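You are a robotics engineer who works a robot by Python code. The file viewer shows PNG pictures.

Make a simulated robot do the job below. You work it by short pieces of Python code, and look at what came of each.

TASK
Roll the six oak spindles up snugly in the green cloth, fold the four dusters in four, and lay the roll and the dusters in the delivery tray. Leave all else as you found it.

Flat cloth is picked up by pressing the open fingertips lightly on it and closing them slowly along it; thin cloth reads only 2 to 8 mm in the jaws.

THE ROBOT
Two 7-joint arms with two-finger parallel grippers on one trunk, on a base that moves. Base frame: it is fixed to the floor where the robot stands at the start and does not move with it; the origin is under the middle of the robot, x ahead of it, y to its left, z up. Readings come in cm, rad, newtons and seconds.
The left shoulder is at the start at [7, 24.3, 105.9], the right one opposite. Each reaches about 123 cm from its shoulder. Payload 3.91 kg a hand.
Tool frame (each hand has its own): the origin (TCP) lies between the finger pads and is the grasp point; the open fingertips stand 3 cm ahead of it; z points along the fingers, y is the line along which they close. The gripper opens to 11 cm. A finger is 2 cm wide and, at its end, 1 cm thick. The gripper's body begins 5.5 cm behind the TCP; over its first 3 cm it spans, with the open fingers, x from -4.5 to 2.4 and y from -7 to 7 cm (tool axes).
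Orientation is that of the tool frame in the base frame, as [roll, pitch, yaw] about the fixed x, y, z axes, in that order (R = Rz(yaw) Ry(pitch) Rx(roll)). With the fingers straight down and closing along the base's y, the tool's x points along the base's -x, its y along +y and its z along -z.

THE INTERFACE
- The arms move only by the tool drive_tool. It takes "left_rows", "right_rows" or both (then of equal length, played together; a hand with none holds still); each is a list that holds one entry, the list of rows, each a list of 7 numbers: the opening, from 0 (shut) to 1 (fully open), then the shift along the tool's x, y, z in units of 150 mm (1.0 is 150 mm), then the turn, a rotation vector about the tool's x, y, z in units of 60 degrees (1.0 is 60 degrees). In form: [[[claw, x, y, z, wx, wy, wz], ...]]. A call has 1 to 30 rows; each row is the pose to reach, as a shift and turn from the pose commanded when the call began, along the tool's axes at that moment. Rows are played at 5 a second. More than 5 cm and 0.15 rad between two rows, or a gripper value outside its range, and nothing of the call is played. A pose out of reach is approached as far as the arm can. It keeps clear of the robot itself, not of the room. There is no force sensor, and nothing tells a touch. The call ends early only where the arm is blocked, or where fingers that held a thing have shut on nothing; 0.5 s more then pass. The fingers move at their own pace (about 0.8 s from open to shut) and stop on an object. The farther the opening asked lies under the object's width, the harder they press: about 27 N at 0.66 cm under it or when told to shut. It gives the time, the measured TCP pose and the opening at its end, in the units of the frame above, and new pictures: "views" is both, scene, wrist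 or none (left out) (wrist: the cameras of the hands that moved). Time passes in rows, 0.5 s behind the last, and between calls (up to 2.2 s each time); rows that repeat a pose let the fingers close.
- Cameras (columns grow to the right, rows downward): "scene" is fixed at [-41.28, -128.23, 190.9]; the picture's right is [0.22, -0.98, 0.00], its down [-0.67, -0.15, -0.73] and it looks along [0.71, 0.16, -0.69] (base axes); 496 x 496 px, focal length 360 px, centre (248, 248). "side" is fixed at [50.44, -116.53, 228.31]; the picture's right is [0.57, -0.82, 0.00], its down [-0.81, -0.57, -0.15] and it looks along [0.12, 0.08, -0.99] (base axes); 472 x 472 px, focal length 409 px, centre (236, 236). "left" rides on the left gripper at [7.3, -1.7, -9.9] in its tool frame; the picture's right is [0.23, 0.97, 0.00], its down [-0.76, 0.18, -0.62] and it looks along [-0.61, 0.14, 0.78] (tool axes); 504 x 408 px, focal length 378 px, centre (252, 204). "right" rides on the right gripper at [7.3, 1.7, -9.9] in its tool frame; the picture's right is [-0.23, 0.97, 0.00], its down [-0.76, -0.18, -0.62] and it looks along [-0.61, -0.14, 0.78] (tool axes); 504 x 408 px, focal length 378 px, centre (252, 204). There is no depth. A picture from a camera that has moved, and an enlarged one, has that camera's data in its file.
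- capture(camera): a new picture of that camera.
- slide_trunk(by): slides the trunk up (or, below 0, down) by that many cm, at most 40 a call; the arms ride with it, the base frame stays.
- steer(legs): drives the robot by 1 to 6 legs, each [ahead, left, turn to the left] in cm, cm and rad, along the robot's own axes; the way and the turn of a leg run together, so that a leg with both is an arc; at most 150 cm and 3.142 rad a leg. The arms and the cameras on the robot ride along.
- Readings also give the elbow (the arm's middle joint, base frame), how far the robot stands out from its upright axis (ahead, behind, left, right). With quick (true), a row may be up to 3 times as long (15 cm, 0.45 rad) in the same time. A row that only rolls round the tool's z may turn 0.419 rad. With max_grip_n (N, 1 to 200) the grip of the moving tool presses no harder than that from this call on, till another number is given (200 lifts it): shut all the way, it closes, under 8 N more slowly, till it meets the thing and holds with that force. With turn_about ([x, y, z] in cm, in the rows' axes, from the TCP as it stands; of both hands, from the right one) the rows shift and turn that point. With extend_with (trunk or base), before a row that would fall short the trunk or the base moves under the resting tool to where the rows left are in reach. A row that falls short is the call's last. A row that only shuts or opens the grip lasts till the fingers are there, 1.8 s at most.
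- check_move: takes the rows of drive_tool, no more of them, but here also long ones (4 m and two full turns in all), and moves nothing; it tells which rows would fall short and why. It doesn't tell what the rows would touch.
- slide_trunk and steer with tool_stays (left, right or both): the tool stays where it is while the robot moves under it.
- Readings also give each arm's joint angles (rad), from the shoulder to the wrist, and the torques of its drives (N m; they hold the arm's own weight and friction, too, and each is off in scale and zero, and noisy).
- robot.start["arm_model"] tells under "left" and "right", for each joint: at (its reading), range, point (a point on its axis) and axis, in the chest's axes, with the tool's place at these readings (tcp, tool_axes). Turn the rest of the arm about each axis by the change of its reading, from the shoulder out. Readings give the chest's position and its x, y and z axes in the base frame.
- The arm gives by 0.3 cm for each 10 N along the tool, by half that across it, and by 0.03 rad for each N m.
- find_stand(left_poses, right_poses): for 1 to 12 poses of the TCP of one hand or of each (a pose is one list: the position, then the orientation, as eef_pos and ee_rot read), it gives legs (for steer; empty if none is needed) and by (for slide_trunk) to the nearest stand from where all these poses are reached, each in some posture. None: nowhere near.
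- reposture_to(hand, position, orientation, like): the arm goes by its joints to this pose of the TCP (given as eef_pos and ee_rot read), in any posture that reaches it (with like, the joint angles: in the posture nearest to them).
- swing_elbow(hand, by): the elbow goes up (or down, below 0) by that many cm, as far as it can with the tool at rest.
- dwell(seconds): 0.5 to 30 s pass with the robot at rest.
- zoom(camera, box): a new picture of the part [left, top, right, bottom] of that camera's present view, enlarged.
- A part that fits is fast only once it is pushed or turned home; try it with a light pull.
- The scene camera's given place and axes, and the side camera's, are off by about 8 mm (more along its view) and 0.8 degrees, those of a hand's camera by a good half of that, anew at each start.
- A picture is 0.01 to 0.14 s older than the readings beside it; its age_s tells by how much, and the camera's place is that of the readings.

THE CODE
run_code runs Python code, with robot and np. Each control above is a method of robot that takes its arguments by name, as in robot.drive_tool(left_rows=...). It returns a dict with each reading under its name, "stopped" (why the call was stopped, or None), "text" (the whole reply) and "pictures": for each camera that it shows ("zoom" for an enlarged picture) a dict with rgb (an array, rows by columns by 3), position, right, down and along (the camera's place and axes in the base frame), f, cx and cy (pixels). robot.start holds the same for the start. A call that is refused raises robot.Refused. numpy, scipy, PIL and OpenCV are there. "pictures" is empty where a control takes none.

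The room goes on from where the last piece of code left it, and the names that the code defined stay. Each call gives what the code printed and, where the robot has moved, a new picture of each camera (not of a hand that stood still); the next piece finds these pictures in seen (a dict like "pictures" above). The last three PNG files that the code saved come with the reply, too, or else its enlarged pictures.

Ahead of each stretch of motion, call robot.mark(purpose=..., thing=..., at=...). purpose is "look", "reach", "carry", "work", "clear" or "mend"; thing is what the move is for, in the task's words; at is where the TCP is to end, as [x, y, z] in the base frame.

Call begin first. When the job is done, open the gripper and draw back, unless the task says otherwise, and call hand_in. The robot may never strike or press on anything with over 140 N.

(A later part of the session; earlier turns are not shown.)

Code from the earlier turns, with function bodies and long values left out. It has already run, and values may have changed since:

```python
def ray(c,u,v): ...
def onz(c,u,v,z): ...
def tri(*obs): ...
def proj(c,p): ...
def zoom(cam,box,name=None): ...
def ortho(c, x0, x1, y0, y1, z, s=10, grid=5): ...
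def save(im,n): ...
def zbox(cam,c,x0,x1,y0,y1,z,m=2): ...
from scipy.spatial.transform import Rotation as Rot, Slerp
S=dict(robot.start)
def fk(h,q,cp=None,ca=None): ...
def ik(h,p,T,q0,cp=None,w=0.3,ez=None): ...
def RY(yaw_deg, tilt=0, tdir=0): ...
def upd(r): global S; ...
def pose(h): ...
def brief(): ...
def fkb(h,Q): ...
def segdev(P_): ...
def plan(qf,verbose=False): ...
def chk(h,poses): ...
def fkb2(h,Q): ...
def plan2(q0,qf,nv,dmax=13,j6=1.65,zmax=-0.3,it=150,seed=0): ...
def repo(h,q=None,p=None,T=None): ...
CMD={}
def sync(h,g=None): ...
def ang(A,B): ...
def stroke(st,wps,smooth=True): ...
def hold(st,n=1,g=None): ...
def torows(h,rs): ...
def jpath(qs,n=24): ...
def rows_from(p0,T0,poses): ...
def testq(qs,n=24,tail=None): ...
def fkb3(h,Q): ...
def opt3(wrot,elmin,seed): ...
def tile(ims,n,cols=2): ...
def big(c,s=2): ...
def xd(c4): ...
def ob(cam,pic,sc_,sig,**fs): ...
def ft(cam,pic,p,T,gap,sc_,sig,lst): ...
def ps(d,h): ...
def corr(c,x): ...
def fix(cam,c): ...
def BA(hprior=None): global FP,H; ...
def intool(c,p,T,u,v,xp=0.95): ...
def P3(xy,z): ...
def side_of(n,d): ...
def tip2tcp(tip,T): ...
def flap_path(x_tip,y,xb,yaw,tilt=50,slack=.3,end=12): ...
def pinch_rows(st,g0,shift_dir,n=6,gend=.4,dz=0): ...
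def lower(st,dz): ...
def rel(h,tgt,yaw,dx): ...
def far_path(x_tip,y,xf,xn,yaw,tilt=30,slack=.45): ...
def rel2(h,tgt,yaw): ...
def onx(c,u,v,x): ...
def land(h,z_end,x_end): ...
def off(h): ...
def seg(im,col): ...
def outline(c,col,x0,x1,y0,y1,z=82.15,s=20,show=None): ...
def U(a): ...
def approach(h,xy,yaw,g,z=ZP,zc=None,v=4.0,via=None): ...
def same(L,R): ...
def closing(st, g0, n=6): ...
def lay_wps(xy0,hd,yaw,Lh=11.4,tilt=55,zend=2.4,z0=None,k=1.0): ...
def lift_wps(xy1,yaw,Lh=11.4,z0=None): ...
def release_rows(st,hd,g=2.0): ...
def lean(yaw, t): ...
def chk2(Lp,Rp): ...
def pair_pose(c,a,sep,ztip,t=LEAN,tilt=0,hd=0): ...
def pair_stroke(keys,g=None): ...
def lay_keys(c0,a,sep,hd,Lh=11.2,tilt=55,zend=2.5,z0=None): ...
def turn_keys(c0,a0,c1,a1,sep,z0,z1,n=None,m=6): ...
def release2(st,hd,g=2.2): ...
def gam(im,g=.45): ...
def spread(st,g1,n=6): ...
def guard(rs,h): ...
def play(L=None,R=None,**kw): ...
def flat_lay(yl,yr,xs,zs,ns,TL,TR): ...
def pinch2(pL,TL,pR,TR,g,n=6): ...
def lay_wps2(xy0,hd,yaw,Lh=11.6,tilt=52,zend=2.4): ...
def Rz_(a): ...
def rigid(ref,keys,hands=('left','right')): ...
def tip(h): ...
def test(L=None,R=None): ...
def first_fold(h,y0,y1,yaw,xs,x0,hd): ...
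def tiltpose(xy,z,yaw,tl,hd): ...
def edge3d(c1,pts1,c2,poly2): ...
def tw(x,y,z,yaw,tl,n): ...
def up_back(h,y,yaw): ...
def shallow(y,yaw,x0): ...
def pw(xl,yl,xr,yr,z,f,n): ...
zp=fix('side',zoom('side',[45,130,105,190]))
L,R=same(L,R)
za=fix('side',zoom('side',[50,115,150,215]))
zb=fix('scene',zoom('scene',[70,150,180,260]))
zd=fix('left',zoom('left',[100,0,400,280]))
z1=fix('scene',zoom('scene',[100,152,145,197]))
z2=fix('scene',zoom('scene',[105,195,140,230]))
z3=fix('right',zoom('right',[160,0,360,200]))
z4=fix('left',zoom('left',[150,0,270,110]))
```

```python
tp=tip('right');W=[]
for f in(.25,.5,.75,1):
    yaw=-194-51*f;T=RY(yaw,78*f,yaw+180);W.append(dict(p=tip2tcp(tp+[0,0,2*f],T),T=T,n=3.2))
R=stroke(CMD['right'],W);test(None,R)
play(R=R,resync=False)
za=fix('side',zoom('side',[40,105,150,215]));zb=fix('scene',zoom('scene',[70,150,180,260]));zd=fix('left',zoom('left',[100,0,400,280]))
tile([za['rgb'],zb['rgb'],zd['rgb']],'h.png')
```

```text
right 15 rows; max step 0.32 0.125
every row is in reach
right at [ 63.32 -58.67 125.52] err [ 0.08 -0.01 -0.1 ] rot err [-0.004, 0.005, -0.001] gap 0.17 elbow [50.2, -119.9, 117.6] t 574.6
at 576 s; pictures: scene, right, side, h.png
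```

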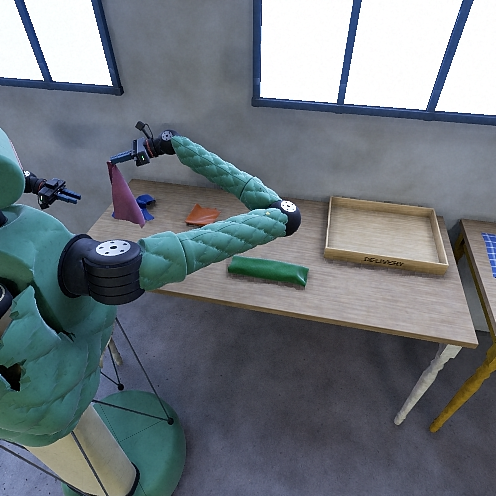

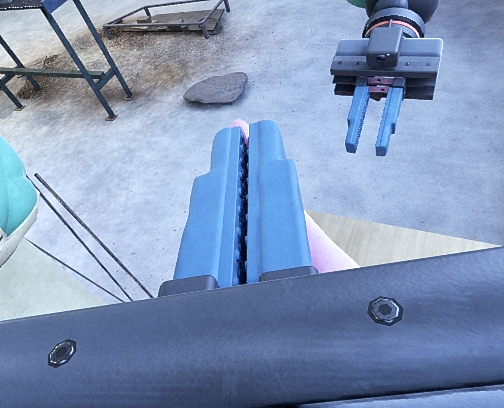

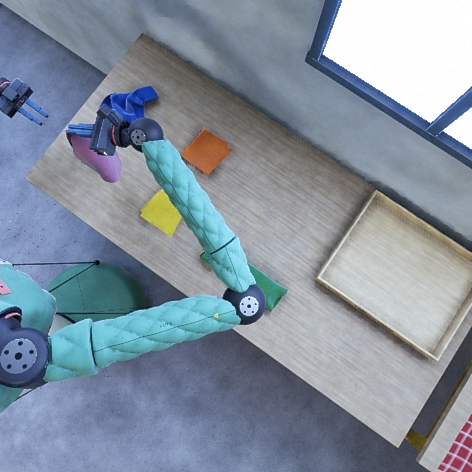

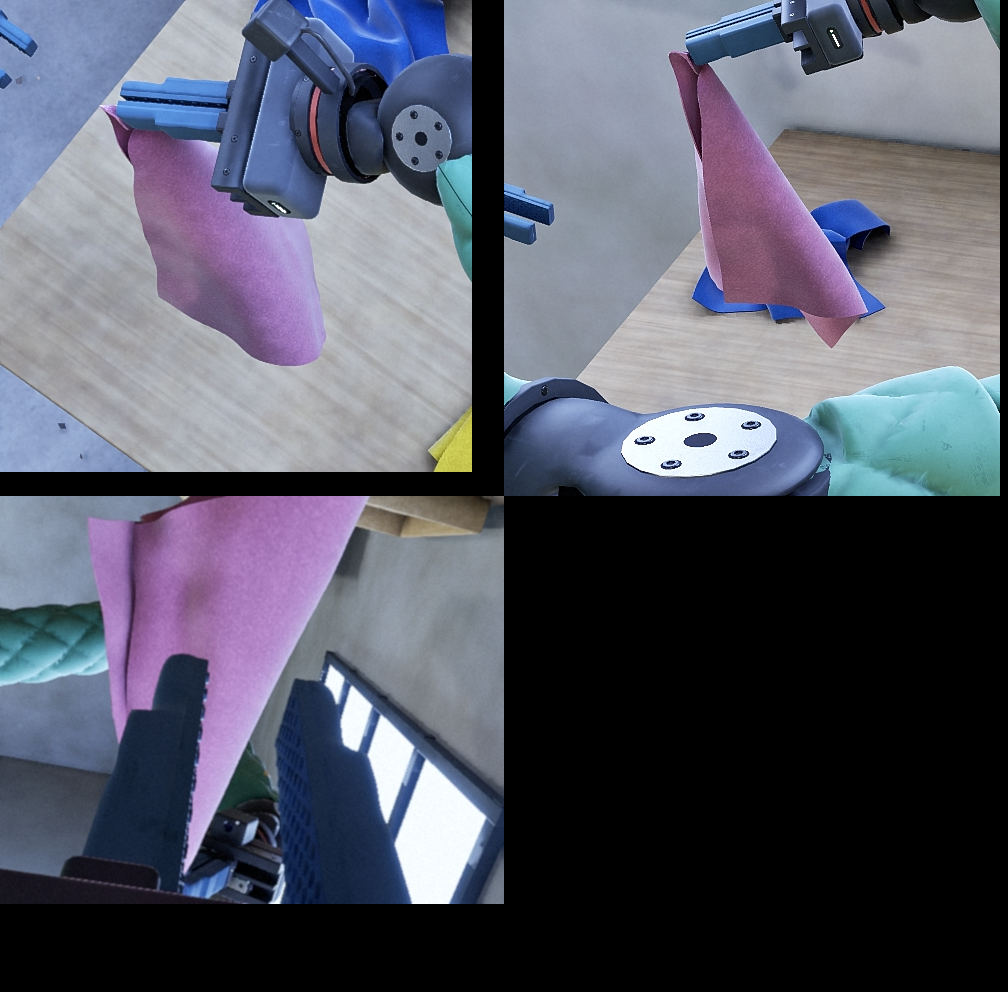

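```python
z1=fix('scene',zoom('scene',[105,190,137,222]));z2=fix('side',zoom('side',[62,148,96,182]));z4=fix('left',zoom('left',[110,0,230,110]))
tile([gam(z1['rgb'],.7),gam(z2['rgb'],.7),gam(z4['rgb'],.7)],'h.png')
print(tri((za,159,296),(zb,220,302)),tri((za,159,296),(zb,220,302),(zd,89,22)))
print(tri((zb,219,290),(zd,137,25)))
print('bottom',tri((za,325,345),(zb,328,348)))
```

```text
(array([ 54.06, -56.53, 106.  ]), [0.92, 0.92]) (array([ 54.76, -54.98, 102.97]), [1.22, 1.96, 1.42])
(array([ 57.62, -54.3 , 102.24]), [1.34, 1.34])
bottom (array([ 58.14, -64.14,  98.5 ]), [0.31, 0.31])
at 581 s; pictures: h.png
```

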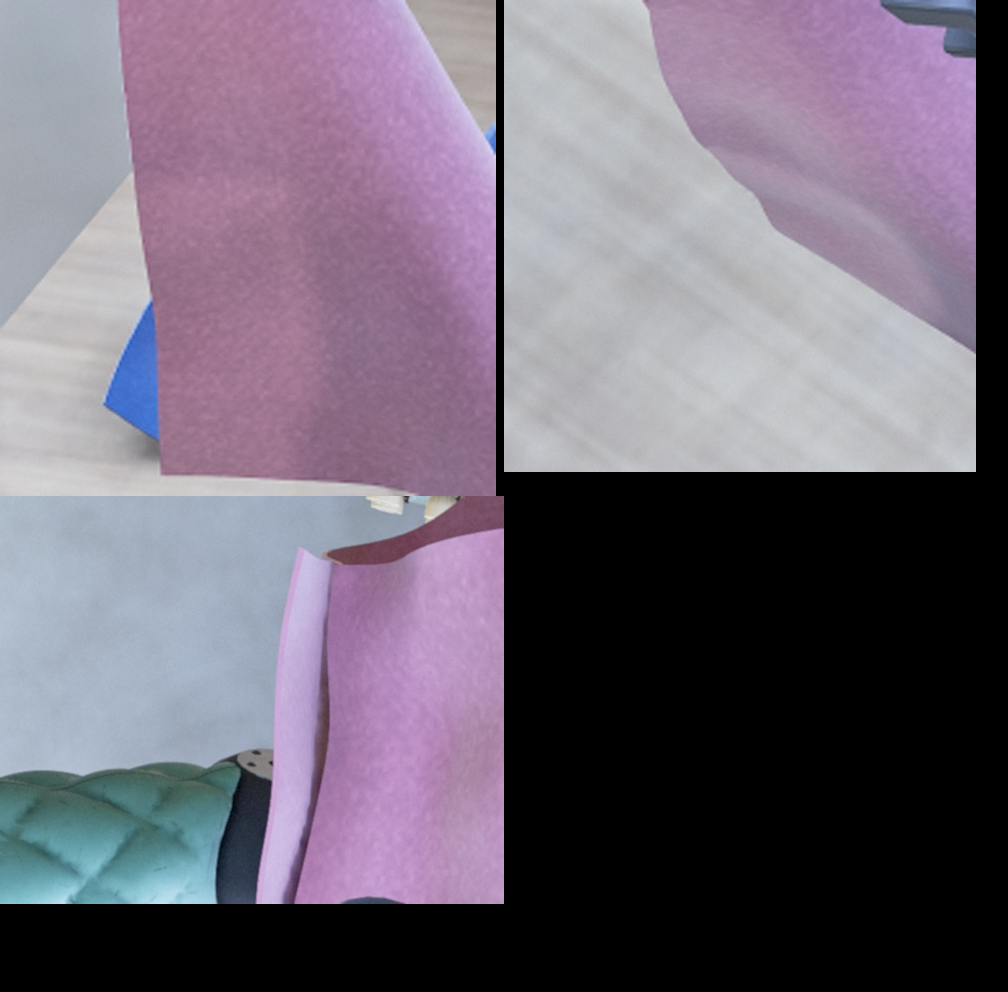

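```python
z1=fix('scene',zoom('scene',[100,175,150,225]));z2=fix('side',zoom('side',[58,135,108,185]));z4=fix('left',zoom('left',[110,0,260,150]));z5=fix('left',zoom('left',[110,0,260,150]))
tile([gam(z1['rgb'],.7),gam(z2['rgb'],.7),gam(z4['rgb'],.7),gam(z5['rgb'],.7)],'h.png')
```

```text
at 583 s; pictures: h.png
```

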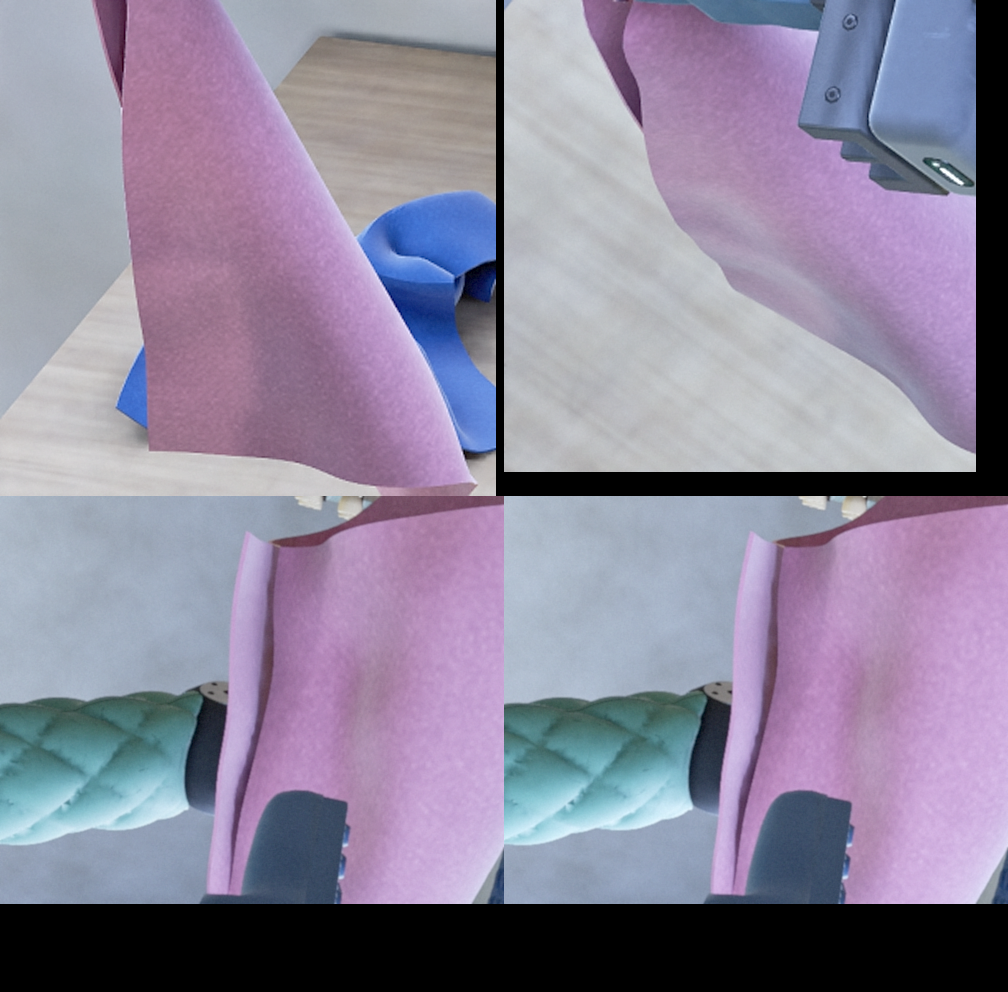

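```python
Cc=tri((z1,149,451),(z2,229,288),(z4,246,36));print('outer corner',Cc,tri((z1,149,451),(z4,246,36)))
E=edge3d(z1,[(149,451),(147,400),(145,345),(135,290),(126,220)],z4,[(246,36),(238,70),(233,120),(229,180),(225,250),(215,310),(209,390)])
print('lower edge');E2=edge3d(z1,[(200,452),(260,457),(310,463),(370,483)],z2,[(229,288),(300,330),(380,378),(440,432),(472,455)])
# the inner corner lies on the outer flap: rays of the left camera
o,d=ray(z4,275,50)
for t in(28,30,32,34,36):
    print(t,o+d/np.linalg.norm(d)*t)
print(CMD['left'][0],CMD['right'][0])
```

```text
outer corner (array([ 57.39, -52.72, 100.83]), [0.13, 0.28, 0.25]) (array([ 57.54, -52.79, 100.78]), [0.13, 0.13])
(149, 451) [246.  36.] (array([ 57.54, -52.79, 100.78]), [0.13, 0.13])
(147, 400) [232. 130.] (array([ 57.57, -53.35, 103.26]), [0.01, 0.01])
(145, 345) [226. 228.] (array([ 57.72, -53.95, 105.96]), [0.0, 0.0])
(135, 290) [215. 316.] (array([ 57.72, -54.29, 108.64]), [0.02, 0.02])
(126, 220) [209. 390.] (array([ 58.  , -54.6 , 111.36]), [0.34, 0.34])
lower edge
(200, 452) [290. 324.] (array([ 57.31, -55.2 , 101.14]), [0.01, 0.01])
(260, 457) [350. 360.] (array([ 57.49, -57.66, 101.16]), [0.02, 0.02])
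(310, 463) [401. 397.] (array([ 57.45, -59.88, 101.24]), [0.01, 0.01])
(370, 483) [460. 446.] (array([ 57.24, -62.41, 100.81]), [0.01, 0.01])
28 [ 58.64 -50.11 101.08]
30 [ 58.48 -52.1  101.04]
32 [ 58.33 -54.1  100.99]
34 [ 58.17 -56.09 100.95]
36 [ 58.01 -58.08 100.91]
[ 62. -33. 106.] [ 63.24 -58.66 125.62]
at 583 s; pictures: none, as the robot has not moved
```

```python
am=robot.start['arm_model']['right'];print(am['range']);print(S['right_joint angles'],S['left_joint angles'])
print({k:v for k,v in S.items() if 'allow' in k})
tp=tip('right')
def seq(lst): 
    out=[]
    for yaw,tl in lst:
        T=RY(yaw,tl,yaw+180);out.append((tip2tcp(tp,T),T))
    return out
for end in(30,50,70,90):
    print(end);chk('right',seq([(-220,40),(-190,0),(-130,0),(-70,0),(-10,0),(end,0)]))
chk('right',seq([(-220,40),(-190,0),(-130,0),(-70,0),(-10,0),(40,20),(50,60)]))
```

```text
[[-1.15192, 2.96706], [-0.40143, 2.56563], [-2.56563, 2.56563], [0.03491, 2.51327], [-2.86234, 2.86234], [-2.00713, 2.00713], [-3.00197, 3.00197]]
[1.304, 0.777, -1.185, 2.037, 2.553, -0.908, 2.093] [1.161, 1.358, -1.44, 2.101, 2.742, -0.801, -1.583]
{"left joints allow a turn about the tool's z of": [1.571, -4.538], "right joints allow a turn about the tool's z of": [1.047, -5.585]}
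30
{'stopped': None, 'text': 'every row is in reach', 'every row is in reach': ''}
50
{'stopped': None, 'text': 'every row is in reach', 'every row is in reach': ''}
70
{'stopped': None, 'text': 'every row is in reach', 'every row is in reach': ''}
90
{'stopped': None, 'text': 'right hand would fall short: row 6 (row 6: joint 6, 7 at its end (1 is at the shoulder); short by 0.1 cm and 0.087 rad; another posture of the arm reaches the last pose; with extend_with the robot looks for a place from which the rows are in reach)', 'right hand would fall short': 'row 6 (row 6: joint 6, 7 at its end (1 is at the shoulder); short by 0.1 cm and 0.087 rad; another posture of the arm reaches the last pose; with extend_with the robot looks for a place from which the rows are in reach)'}
{'stopped': None, 'text': 'every row is in reach', 'every row is in reach': ''}
at 583 s; pictures: scene, side
```

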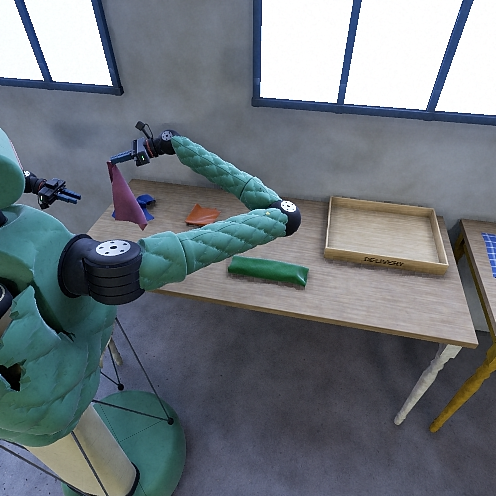

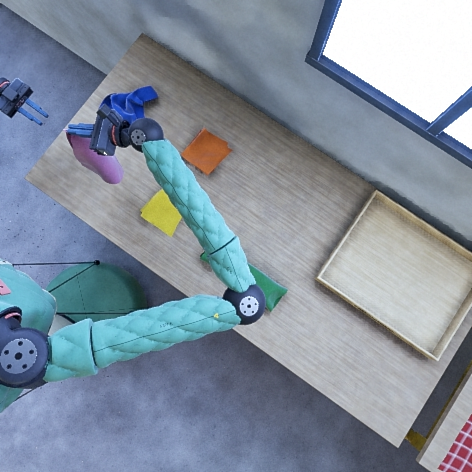

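```python
robot.mark(purpose='mend',thing='pink duster: take its next corner',at=[71,-42.5,105])
tp=tip('right');W=[]
for yaw,tl,n in((-225,45,5),(-190,10,6),(-150,0,5.2),(-90,0,7.6),(-30,0,7.6),(30,0,7.6),(66,0,5)):
    T=RY(yaw,tl,yaw+180);W.append(dict(p=tip2tcp(tp,T),T=T,n=n))
R=stroke(CMD['right'],W)
TL=lean(45,80)
L=hold(CMD['left'],24)+stroke(CMD['left'],[dict(p=tip2tcp([69.5,-43.8,104.5],TL),T=TL,g=2,n=18)])
L,R=same(L,R);test(L,R)
play(L=L,R=R,resync=False)
```

```text
left 46 rows; max step 0.72 0.044
right 46 rows; max step 0.38 0.143
every row is in reach
left at [ 71.66 -41.62 104.93] err [ 0.07  0.09 -0.09] rot err [0.001, 0.004, 0.001] gap 2.0 elbow [44.5, 2.3, 112.6] t 594.2
right at [ 62.11 -55.98 127.9 ] err [ 0.11  0.02 -0.1 ] rot err [0.0, 0.006, 0.0] gap 0.17 elbow [59.6, -104.8, 135.4] t 594.2
at 595 s; pictures: scene, right, left, side
```

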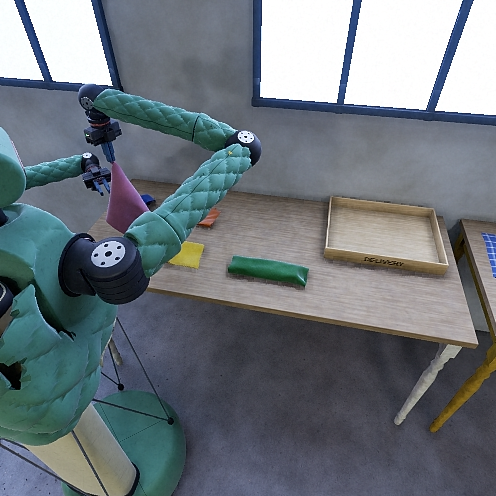

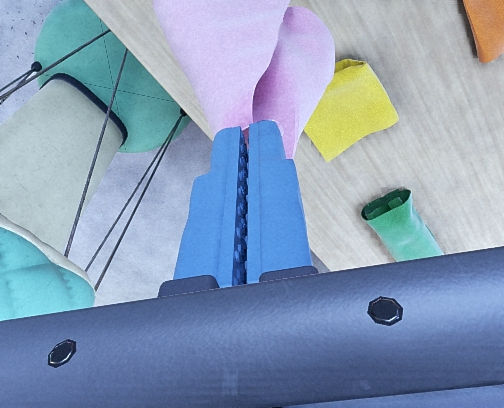

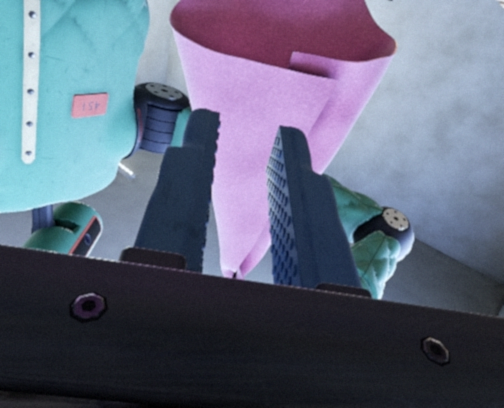

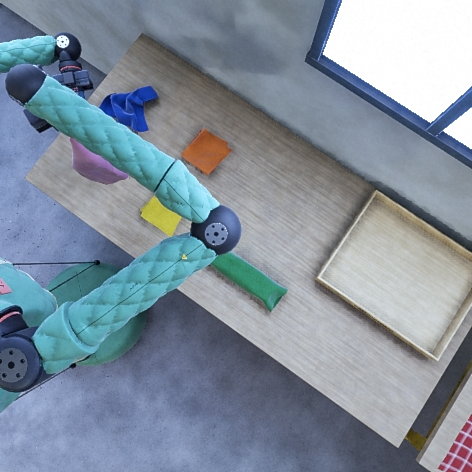

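```python
za=fix('side',zoom('side',[50,115,150,215]));zb=fix('scene',zoom('scene',[80,150,170,240]));zd=fix('left',zoom('left',[100,0,400,280]));zc=fix('right',zoom('right',[100,0,400,250]))
tile([za['rgb'],zb['rgb'],zd['rgb'],zc['rgb']],'h.png')
```

```text
at 597 s; pictures: h.png
```

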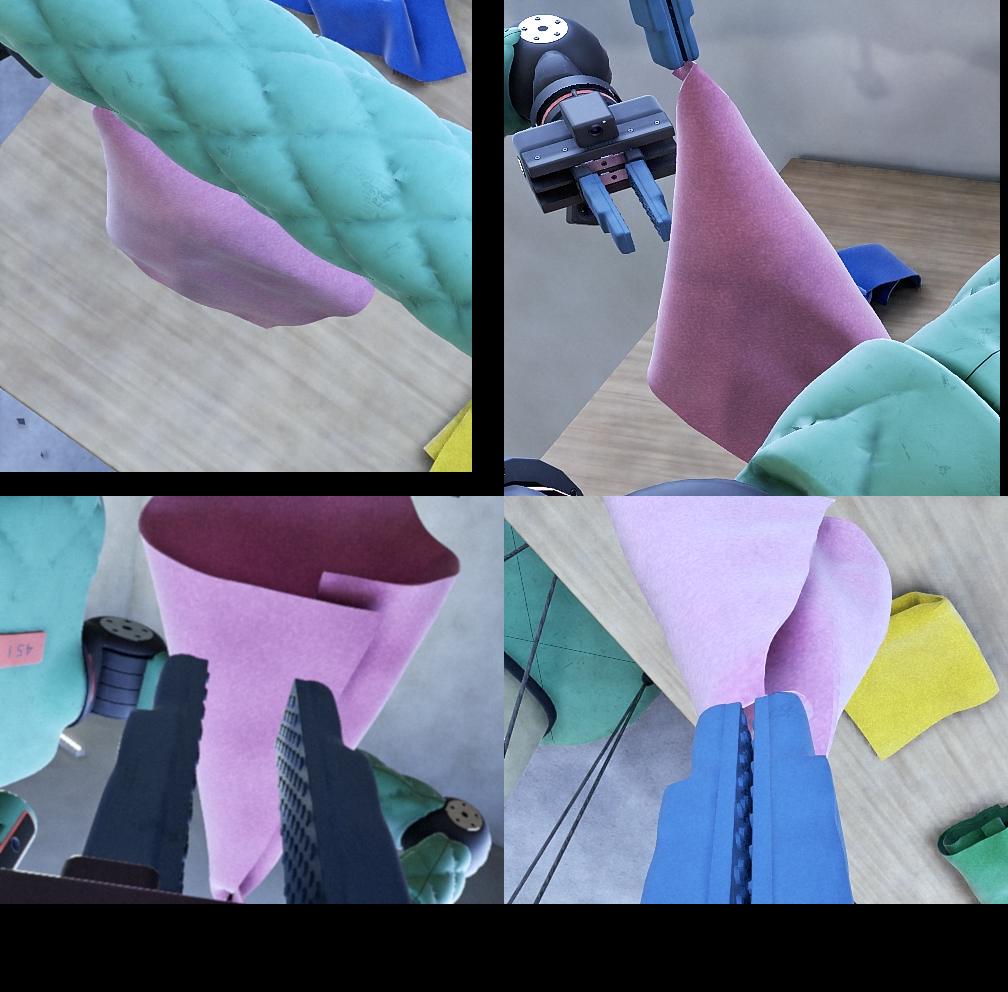

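```python
print(S['right_joint angles'])
for yaw,tl in((66,40),(66,60),(66,78),(75,78),(85,78),(60,78),(50,78)):
    print(yaw,tl,end=' ');chk('right',seq([(66+(yaw-66)*f,tl*f) for f in(.25,.5,.75,1)]))
print(tri((zd,379,113),(zc,318,2)),tri((zd,345,205),(zc,295,95)))
```

```text
[1.719, 0.454, -1.316, 2.018, 1.831, -1.794, -2.672]
66 40 {'stopped': None, 'text': 'every row is in reach', 'every row is in reach': ''}
66 60 {'stopped': None, 'text': 'every row is in reach', 'every row is in reach': ''}
66 78 {'stopped': None, 'text': 'every row is in reach', 'every row is in reach': ''}
75 78 {'stopped': None, 'text': 'every row is in reach', 'every row is in reach': ''}
85 78 {'stopped': None, 'text': 'right hand would fall short: row 3, 4 (row 3: joint 7 at its end (1 is at the shoulder); short by 0.3 cm and 0.105 rad; another posture of the arm reaches the last pose; with extend_with the robot looks for a place from which the rows are in reach)', 'right hand would fall short': 'row 3, 4 (row 3: joint 7 at its end (1 is at the shoulder); short by 0.3 cm and 0.105 rad; another posture of the arm reaches the last pose; with extend_with the robot looks for a place from which the rows are in reach)'}
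60 78 {'stopped': None, 'text': 'every row is in reach', 'every row is in reach': ''}
50 78 {'stopped': None, 'text': 'every row is in reach', 'every row is in reach': ''}
(array([ 65.34, -57.22, 102.82]), [0.14, 0.14]) (array([ 63.23, -59.12, 108.15]), [0.9, 0.9])
at 597 s; pictures: scene, side
```

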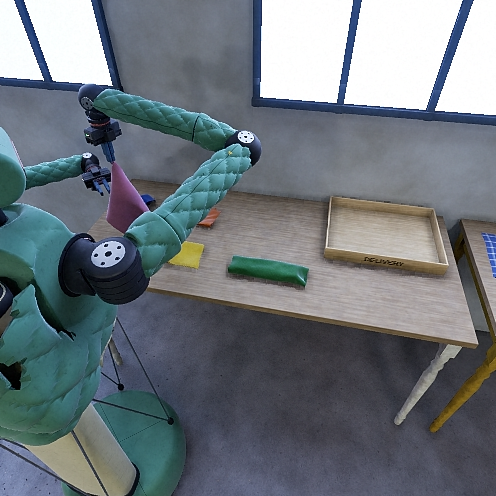

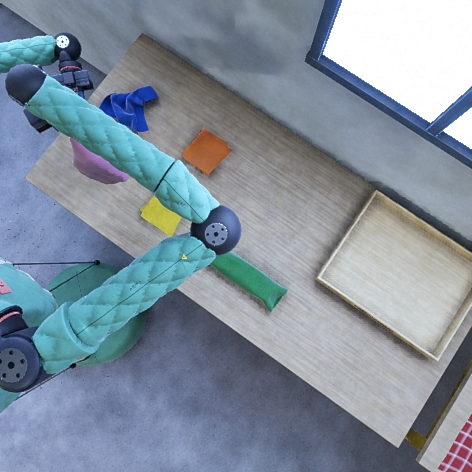

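```python
W=[dict(p=p_,T=T_,n=2.8) for p_,T_ in seq([(66+9*f,78*f) for f in(.25,.5,.75,1)])]
R=stroke(CMD['right'],W);test(None,R);play(R=R,resync=False)
```

```text
right 14 rows; max step 0.34 0.114
every row is in reach
right at [ 61.27 -58.85 125.63] err [ 0.03 -0.02  0.01] rot err [-0.001, 0.003, 0.002] gap 0.17 elbow [45.9, -122.2, 111.1] t 600.8
at 601 s; pictures: scene, right, side
```

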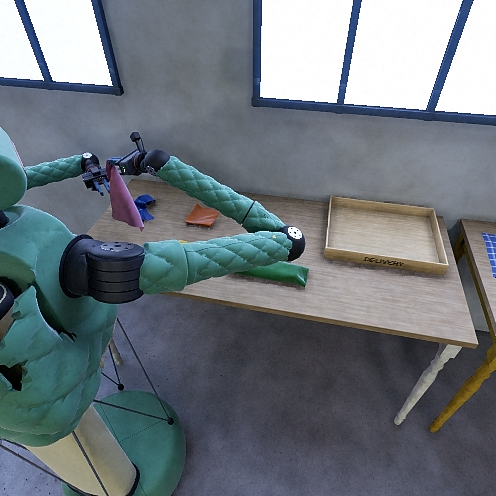

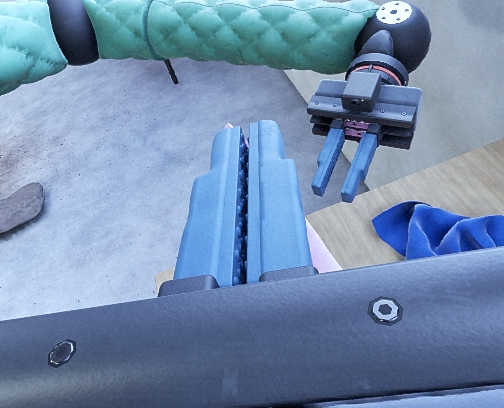

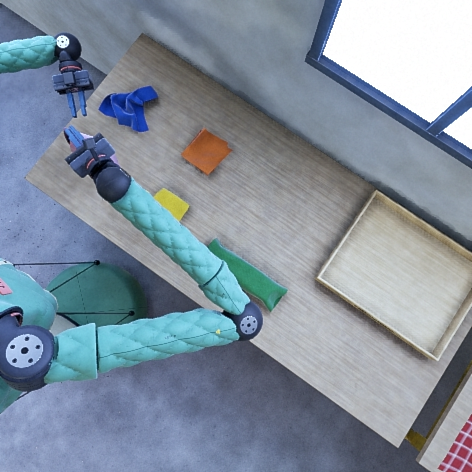

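```python
za=fix('side',zoom('side',[55,110,145,200]));zb=fix('scene',zoom('scene',[80,150,170,240]));zd=fix('left',zoom('left',[100,0,400,280]))
tile([za['rgb'],zb['rgb'],zd['rgb']],'h.png')
```

```text
at 605 s; pictures: h.png
```

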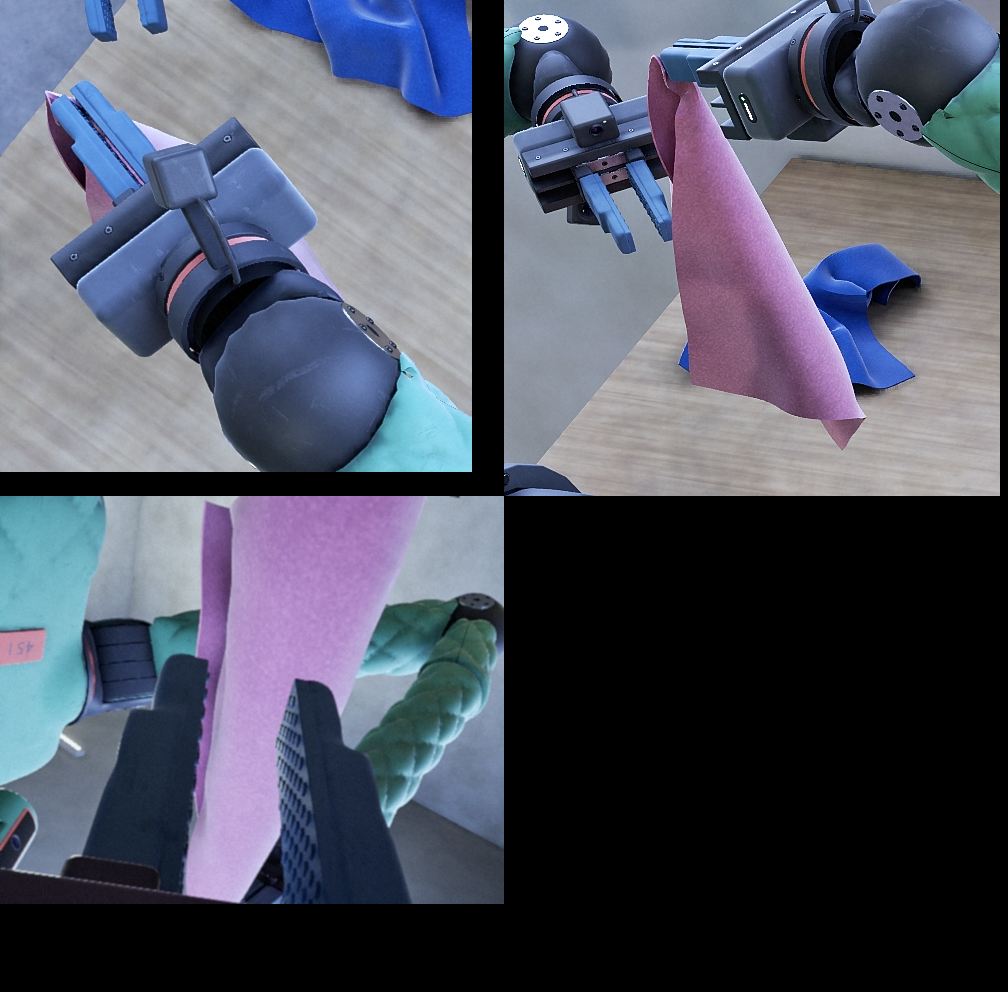

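```python
z1=fix('scene',zoom('scene',[100,180,150,230]));z4=fix('left',zoom('left',[160,0,290,105]));z5=fix('left',zoom('left',[160,0,290,105]))
tile([gam(z1['rgb'],.7),gam(z4['rgb'],.7),gam(z5['rgb'],.7)],'h.png')
print(tri((zb,188,384),(zd,204,5)))
```

```text
(array([ 58.37, -51.98, 100.33]), [0.17, 0.17])
at 605 s; pictures: h.png
```

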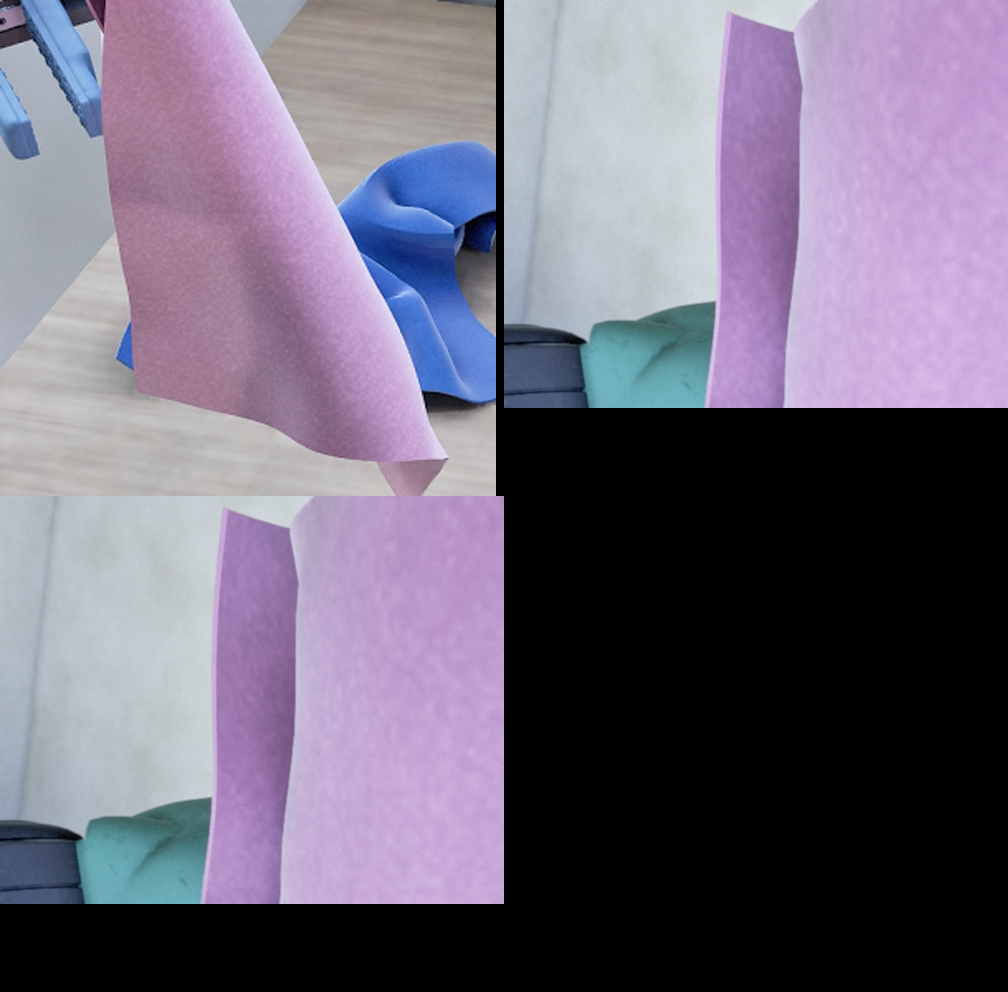

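```python
D=tri((z1,139,393),(z4,224,12));print(D)
E=edge3d(z4,[(250,21),(270,27),(289,33)],z1,[(139,393),(200,405),(260,422),(310,450),(380,461)])
E=edge3d(z4,[(219,80),(215,160),(214,260),(205,400)],z1,[(139,393),(134,360),(130,300),(115,230),(103,130)])
# where the other flap's edge could be
o,d=ray(z4,296,90)
for t in(20,22,24,26,28): print(t,o+d/np.linalg.norm(d)*t)
```

```text
(array([ 58.46, -51.91, 100.3 ]), [0.2, 0.2])
(250, 21) [166. 398.] (array([ 58.12, -53.12, 100.38]), [0.01, 0.01])
(270, 27) [179. 401.] (array([ 58.04, -53.71, 100.41]), [0.0, 0.0])
(289, 33) [192. 403.] (array([ 57.95, -54.3 , 100.44]), [0.01, 0.01])
(219, 80) [133. 350.] (array([ 59.81, -51.03, 101.23]), [0.01, 0.01])
(215, 160) [132. 329.] (array([ 59.71, -51.35, 102.41]), [0.0, 0.0])
(214, 260) [130. 300.] (array([ 59.65, -51.76, 103.98]), [0.01, 0.01])
(205, 400) [119. 247.] (array([ 60.14, -51.65, 106.22]), [0.01, 0.01])
20 [ 64.43 -47.94 100.8 ]
22 [ 63.05 -49.38 100.91]
24 [ 61.68 -50.83 101.02]
26 [ 60.3  -52.27 101.13]
28 [ 58.92 -53.72 101.24]
at 605 s; pictures: none, as the robot has not moved
```

```python
TL=lean(76,84);zt=TL[:,2];e0=np.array([58.4,-52.25,101.9])
robot.mark(purpose='mend',thing='pink duster: take its next corner',at=tip2tcp(e0+1.5*zt,TL).round(1).tolist())
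L=stroke(CMD['left'],[dict(p=tip2tcp(e0-6*zt,TL),T=TL,g=1.8,n=6),dict(p=tip2tcp(e0-2*zt,TL),n=3)])
test(L);play(L=L,resync=False)
z1=fix('scene',zoom('scene',[95,190,140,235]));z4=fix('left',zoom('left',[160,20,340,170]))
tile([gam(z1['rgb'],.7),gam(z4['rgb'],.7)],'h.png')
```

```text
left 11 rows; max step 1.9 0.091
every row is in reach
left at [ 59.64 -47.39 102.42] err [ 0.04  0.04 -0.  ] rot err [-0.0, 0.007, 0.003] gap 1.71 elbow [30.8, 8.9, 106.5] t 607.4
at 608 s; pictures: scene, left, side, h.png
```

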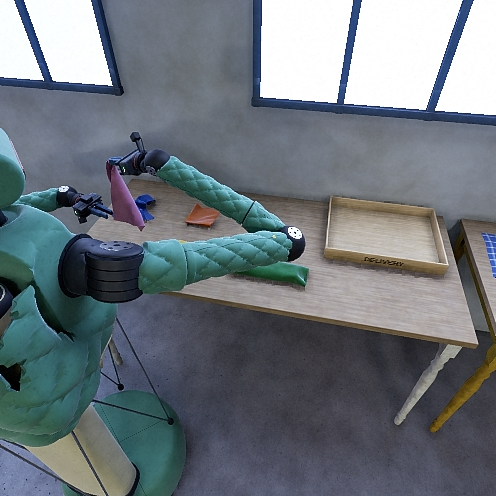

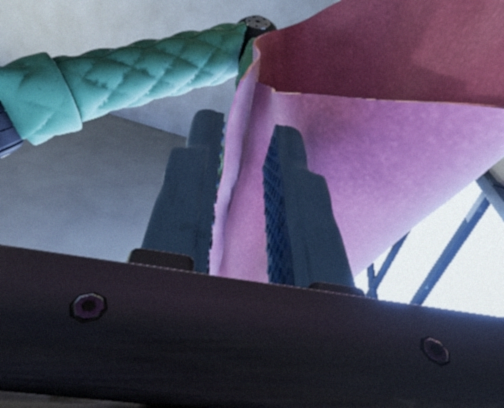

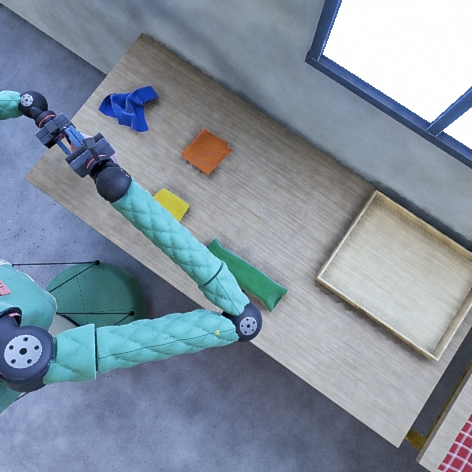

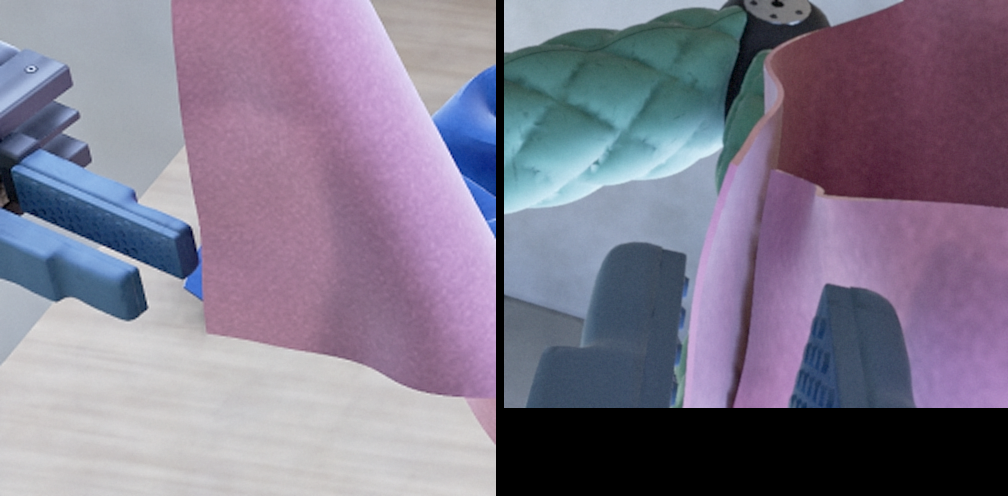

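```python
p,T=pose('left')
D=tri((z1,207,333),(z4,228,165));print(D,(D[0]-p)@T)
D2=tri((z5,224,12),(z4,228,165));print(D2,(D2[0]-p)@T)
for uv in((210,225),(193,290),(187,350)):
    o,d=ray(z4,*uv);ot=(o-p)@T;dt=d@T;t=(((D[0]-p)@T)[2]+.2-ot[2])/dt[2];print(uv,ot+t*dt)
A=tri((z5,290,33),(z4,318,187));print('A bulge',A,(A[0]-p)@T)
```

```text
(array([ 58.23, -51.69, 100.13]), [0.08, 0.08]) [ 1.82 -0.33  4.72]
(array([ 58.14, -52.48, 100.37]), [0.03, 0.03]) [ 1.5  -0.23  5.48]
(210, 225) [ 0.75 -0.34  4.92]
(193, 290) [-0.33 -0.39  4.92]
(187, 350) [-1.37 -0.28  4.92]
A bulge (array([ 59.46, -52.75, 100.39]), [0.01, 0.01]) [1.48 1.12 5.43]
at 608 s; pictures: none, as the robot has not moved
```

```python
T=CMD['left'][1]
L=stroke(CMD['left'],[dict(d=T@[.1,-1.15,.5],g=2.4,n=3),dict(d=T@[0,0,3.7],n=6)])
play(L=L,resync=False)
z1=fix('scene',zoom('scene',[95,190,140,235]));z4=fix('left',zoom('left',[160,20,340,170]))
tile([gam(z1['rgb'],.7),gam(z4['rgb'],.7)],'h.png')
```

```text
left at [ 57.52 -51.2  101.82] err [ 0.04 -0.01 -0.06] rot err [-0.0, 0.008, 0.006] gap 2.23 elbow [32.0, 7.7, 105.2] t 610.0
at 610 s; pictures: scene, left, side, h.png
```

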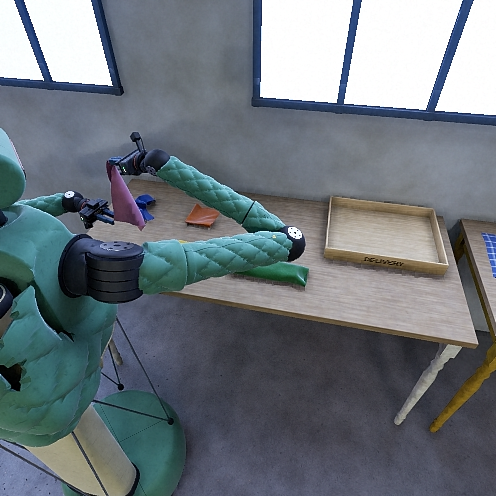

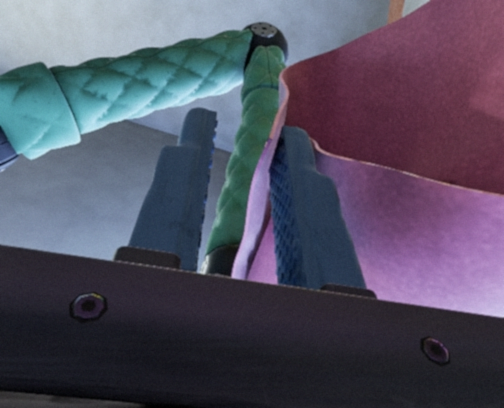

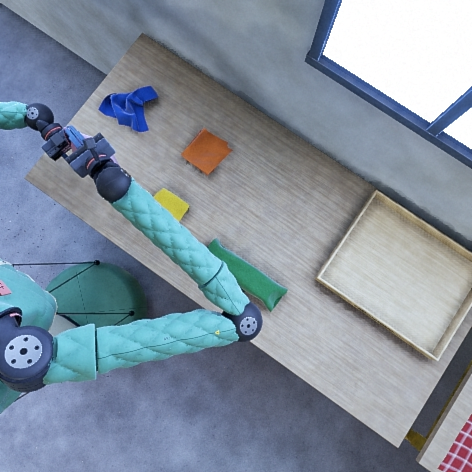

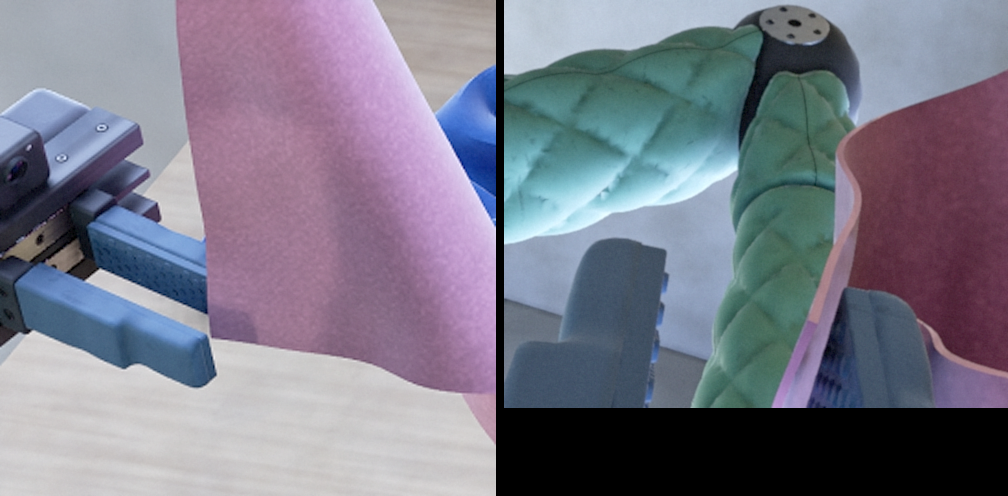

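```python
T=CMD['left'][1]
play(L=stroke(CMD['left'],[dict(d=T@[0,.85,0],g=0,n=4)],smooth=False),resync=False)
assert S['left_finger_gap']>.08
tr0=tip('right');tl0=tip('left');d0=tl0-tr0;r0=np.linalg.norm(d0);print(r0)
tr1=np.array([48.0,-61.4,110.5]);d1=np.array([0,23.4,2.1]);r1=np.linalg.norm(d1);d1/=r1
TL1=RY(90,12,0);sl=Slerp([0,1],Rot.from_matrix([CMD['left'][1],TL1]))
WL=[];WR=[]
for f in np.linspace(0,1,11)[1:]:
    h=f**1.7
    om=np.arccos(d0@d1/r0);dd=(np.sin((1-h)*om)*d0/r0+np.sin(h*om)*d1)/np.sin(om)
    r=r0+(r1-r0)*f-2.6*np.sin(np.pi*f**.8)
    tr=tr0+(tr1-tr0)*np.array([h,h,h**1.5]);yaw=75-165*min(1,f*1.15);tl_=78*max(0,1-f/.55)
    TR=Rot.from_rotvec([0,np.radians(10*h),0]).as_matrix()@RY(yaw,tl_,yaw+180);TL=sl(h).as_matrix()
    WR.append(dict(p=tip2tcp(tr,TR),T=TR,n=3.2 if f<.65 else 2.8));WL.append(dict(p=tip2tcp(tr+r*dd,TL),T=TL,n=3.2 if f<.65 else 2.8))
L=stroke(CMD['left'],WL);R=stroke(CMD['right'],WR);test(L,R)
robot.mark(purpose='mend',thing='pink duster: hang it and lay it flat',at=L[-1][0].round(1).tolist())
play(L=L,R=R,resync=False)
za=fix('side',zoom('side',[0,110,130,240]));zb=fix('scene',zoom('scene',[40,170,170,300]))
tile([za['rgb'],zb['rgb']],'h.png')
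```

```text
left at [ 58.37 -51.37 101.89] err [0.07 0.03 0.01] rot err [-0.003, 0.007, 0.002] gap 0.2 elbow [32.5, 7.3, 105.0] t 611.2
23.903521968169144
left 33 rows; max step 1.02 0.084
right 33 rows; max step 1.46 0.13
every row is in reach
left at [ 48.71 -37.94 115.49] err [ 0.09  0.06 -0.04] rot err [0.0, 0.003, -0.002] gap 0.2 elbow [38.5, 9.3, 126.1] t 620.7
right at [ 48.51 -61.44 113.51] err [-0.01 -0.04  0.06] rot err [-0.0, 0.002, 0.004] gap 0.17 elbow [56.7, -111.4, 133.9] t 620.7
at 621 s; pictures: scene, right, left, side, h.png
```

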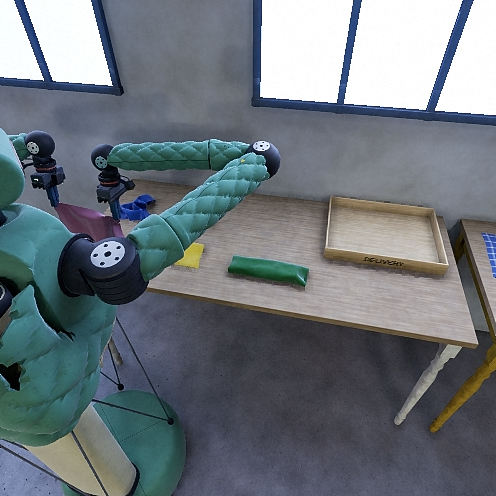

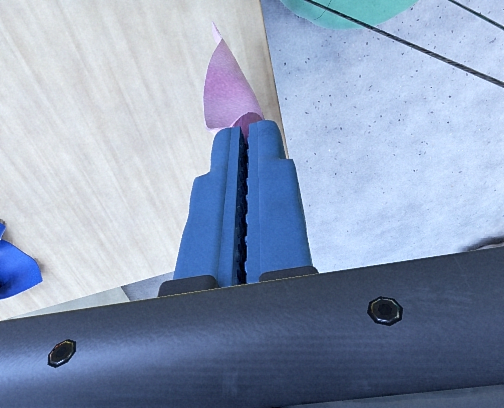

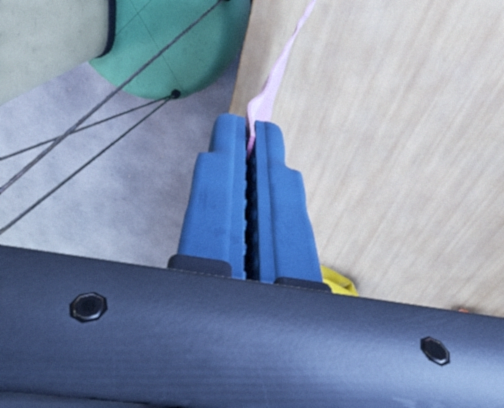

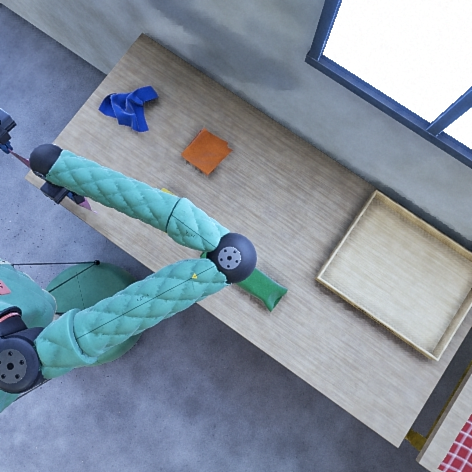

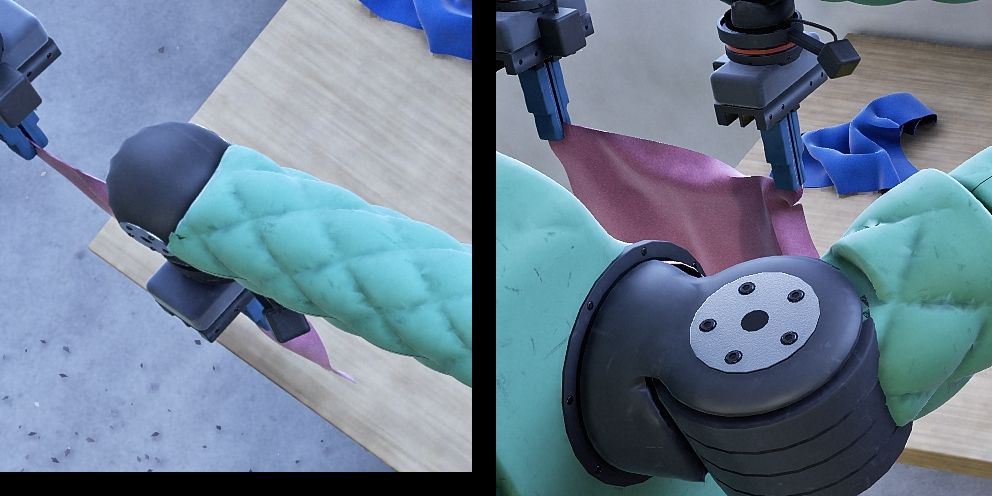

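```python
robot.mark(purpose='mend',thing='pink duster: lay it flat',at=[77,-38,85.7])
yl,yr=-38.0,-61.5
WL=[tw(47.5,yl,109.6,90,12,2.5),tw(48.5,yl,108.2,90,12,1.5),tw(52,yl,105.6,90,15,2),tw(62,yl,96,90,25,4.5),tw(70.7,yl,87.2,90,35,4),tw(75.2,yl,83.4,90,40,3)]
WR=[tw(47.5,yr,107.6,-90,10,2.5),tw(48.4,yr,106.3,-90,10,1.5),tw(51.4,yr,103.8,-90,10,2),tw(60.7,yr,94.6,-90,10,4.5),tw(68.9,yr,86.4,-90,6,4),tw(73.2,yr,83.0,-90,0,3)]
L=stroke(CMD['left'],WL);R=stroke(CMD['right'],WR);test(L,R)
play(L=L,R=R,resync=False)
zp=fix('side',zoom('side',[35,95,160,220]));z1=zoom('right',[130,30,400,230])
tile([ortho(zp,44,84,-68,-28,82.3,16),z1['rgb']],'h.png')
```

```text
left 20 rows; max step 3.13 0.042
right 20 rows; max step 2.83 0.034
every row is in reach
left at [ 77.12 -37.93  85.52] err [-0.01  0.07 -0.18] rot err [-0.005, 0.003, 0.003] gap 0.2 elbow [52.2, -5.8, 113.9] t 626.6
right at [ 73.16 -61.63  85.95] err [-0.04 -0.13 -0.05] rot err [-0.002, 0.006, 0.004] gap 0.17 elbow [58.5, -107.79, 120.0] t 626.6
at 627 s; pictures: scene, right, left, side, h.png
```

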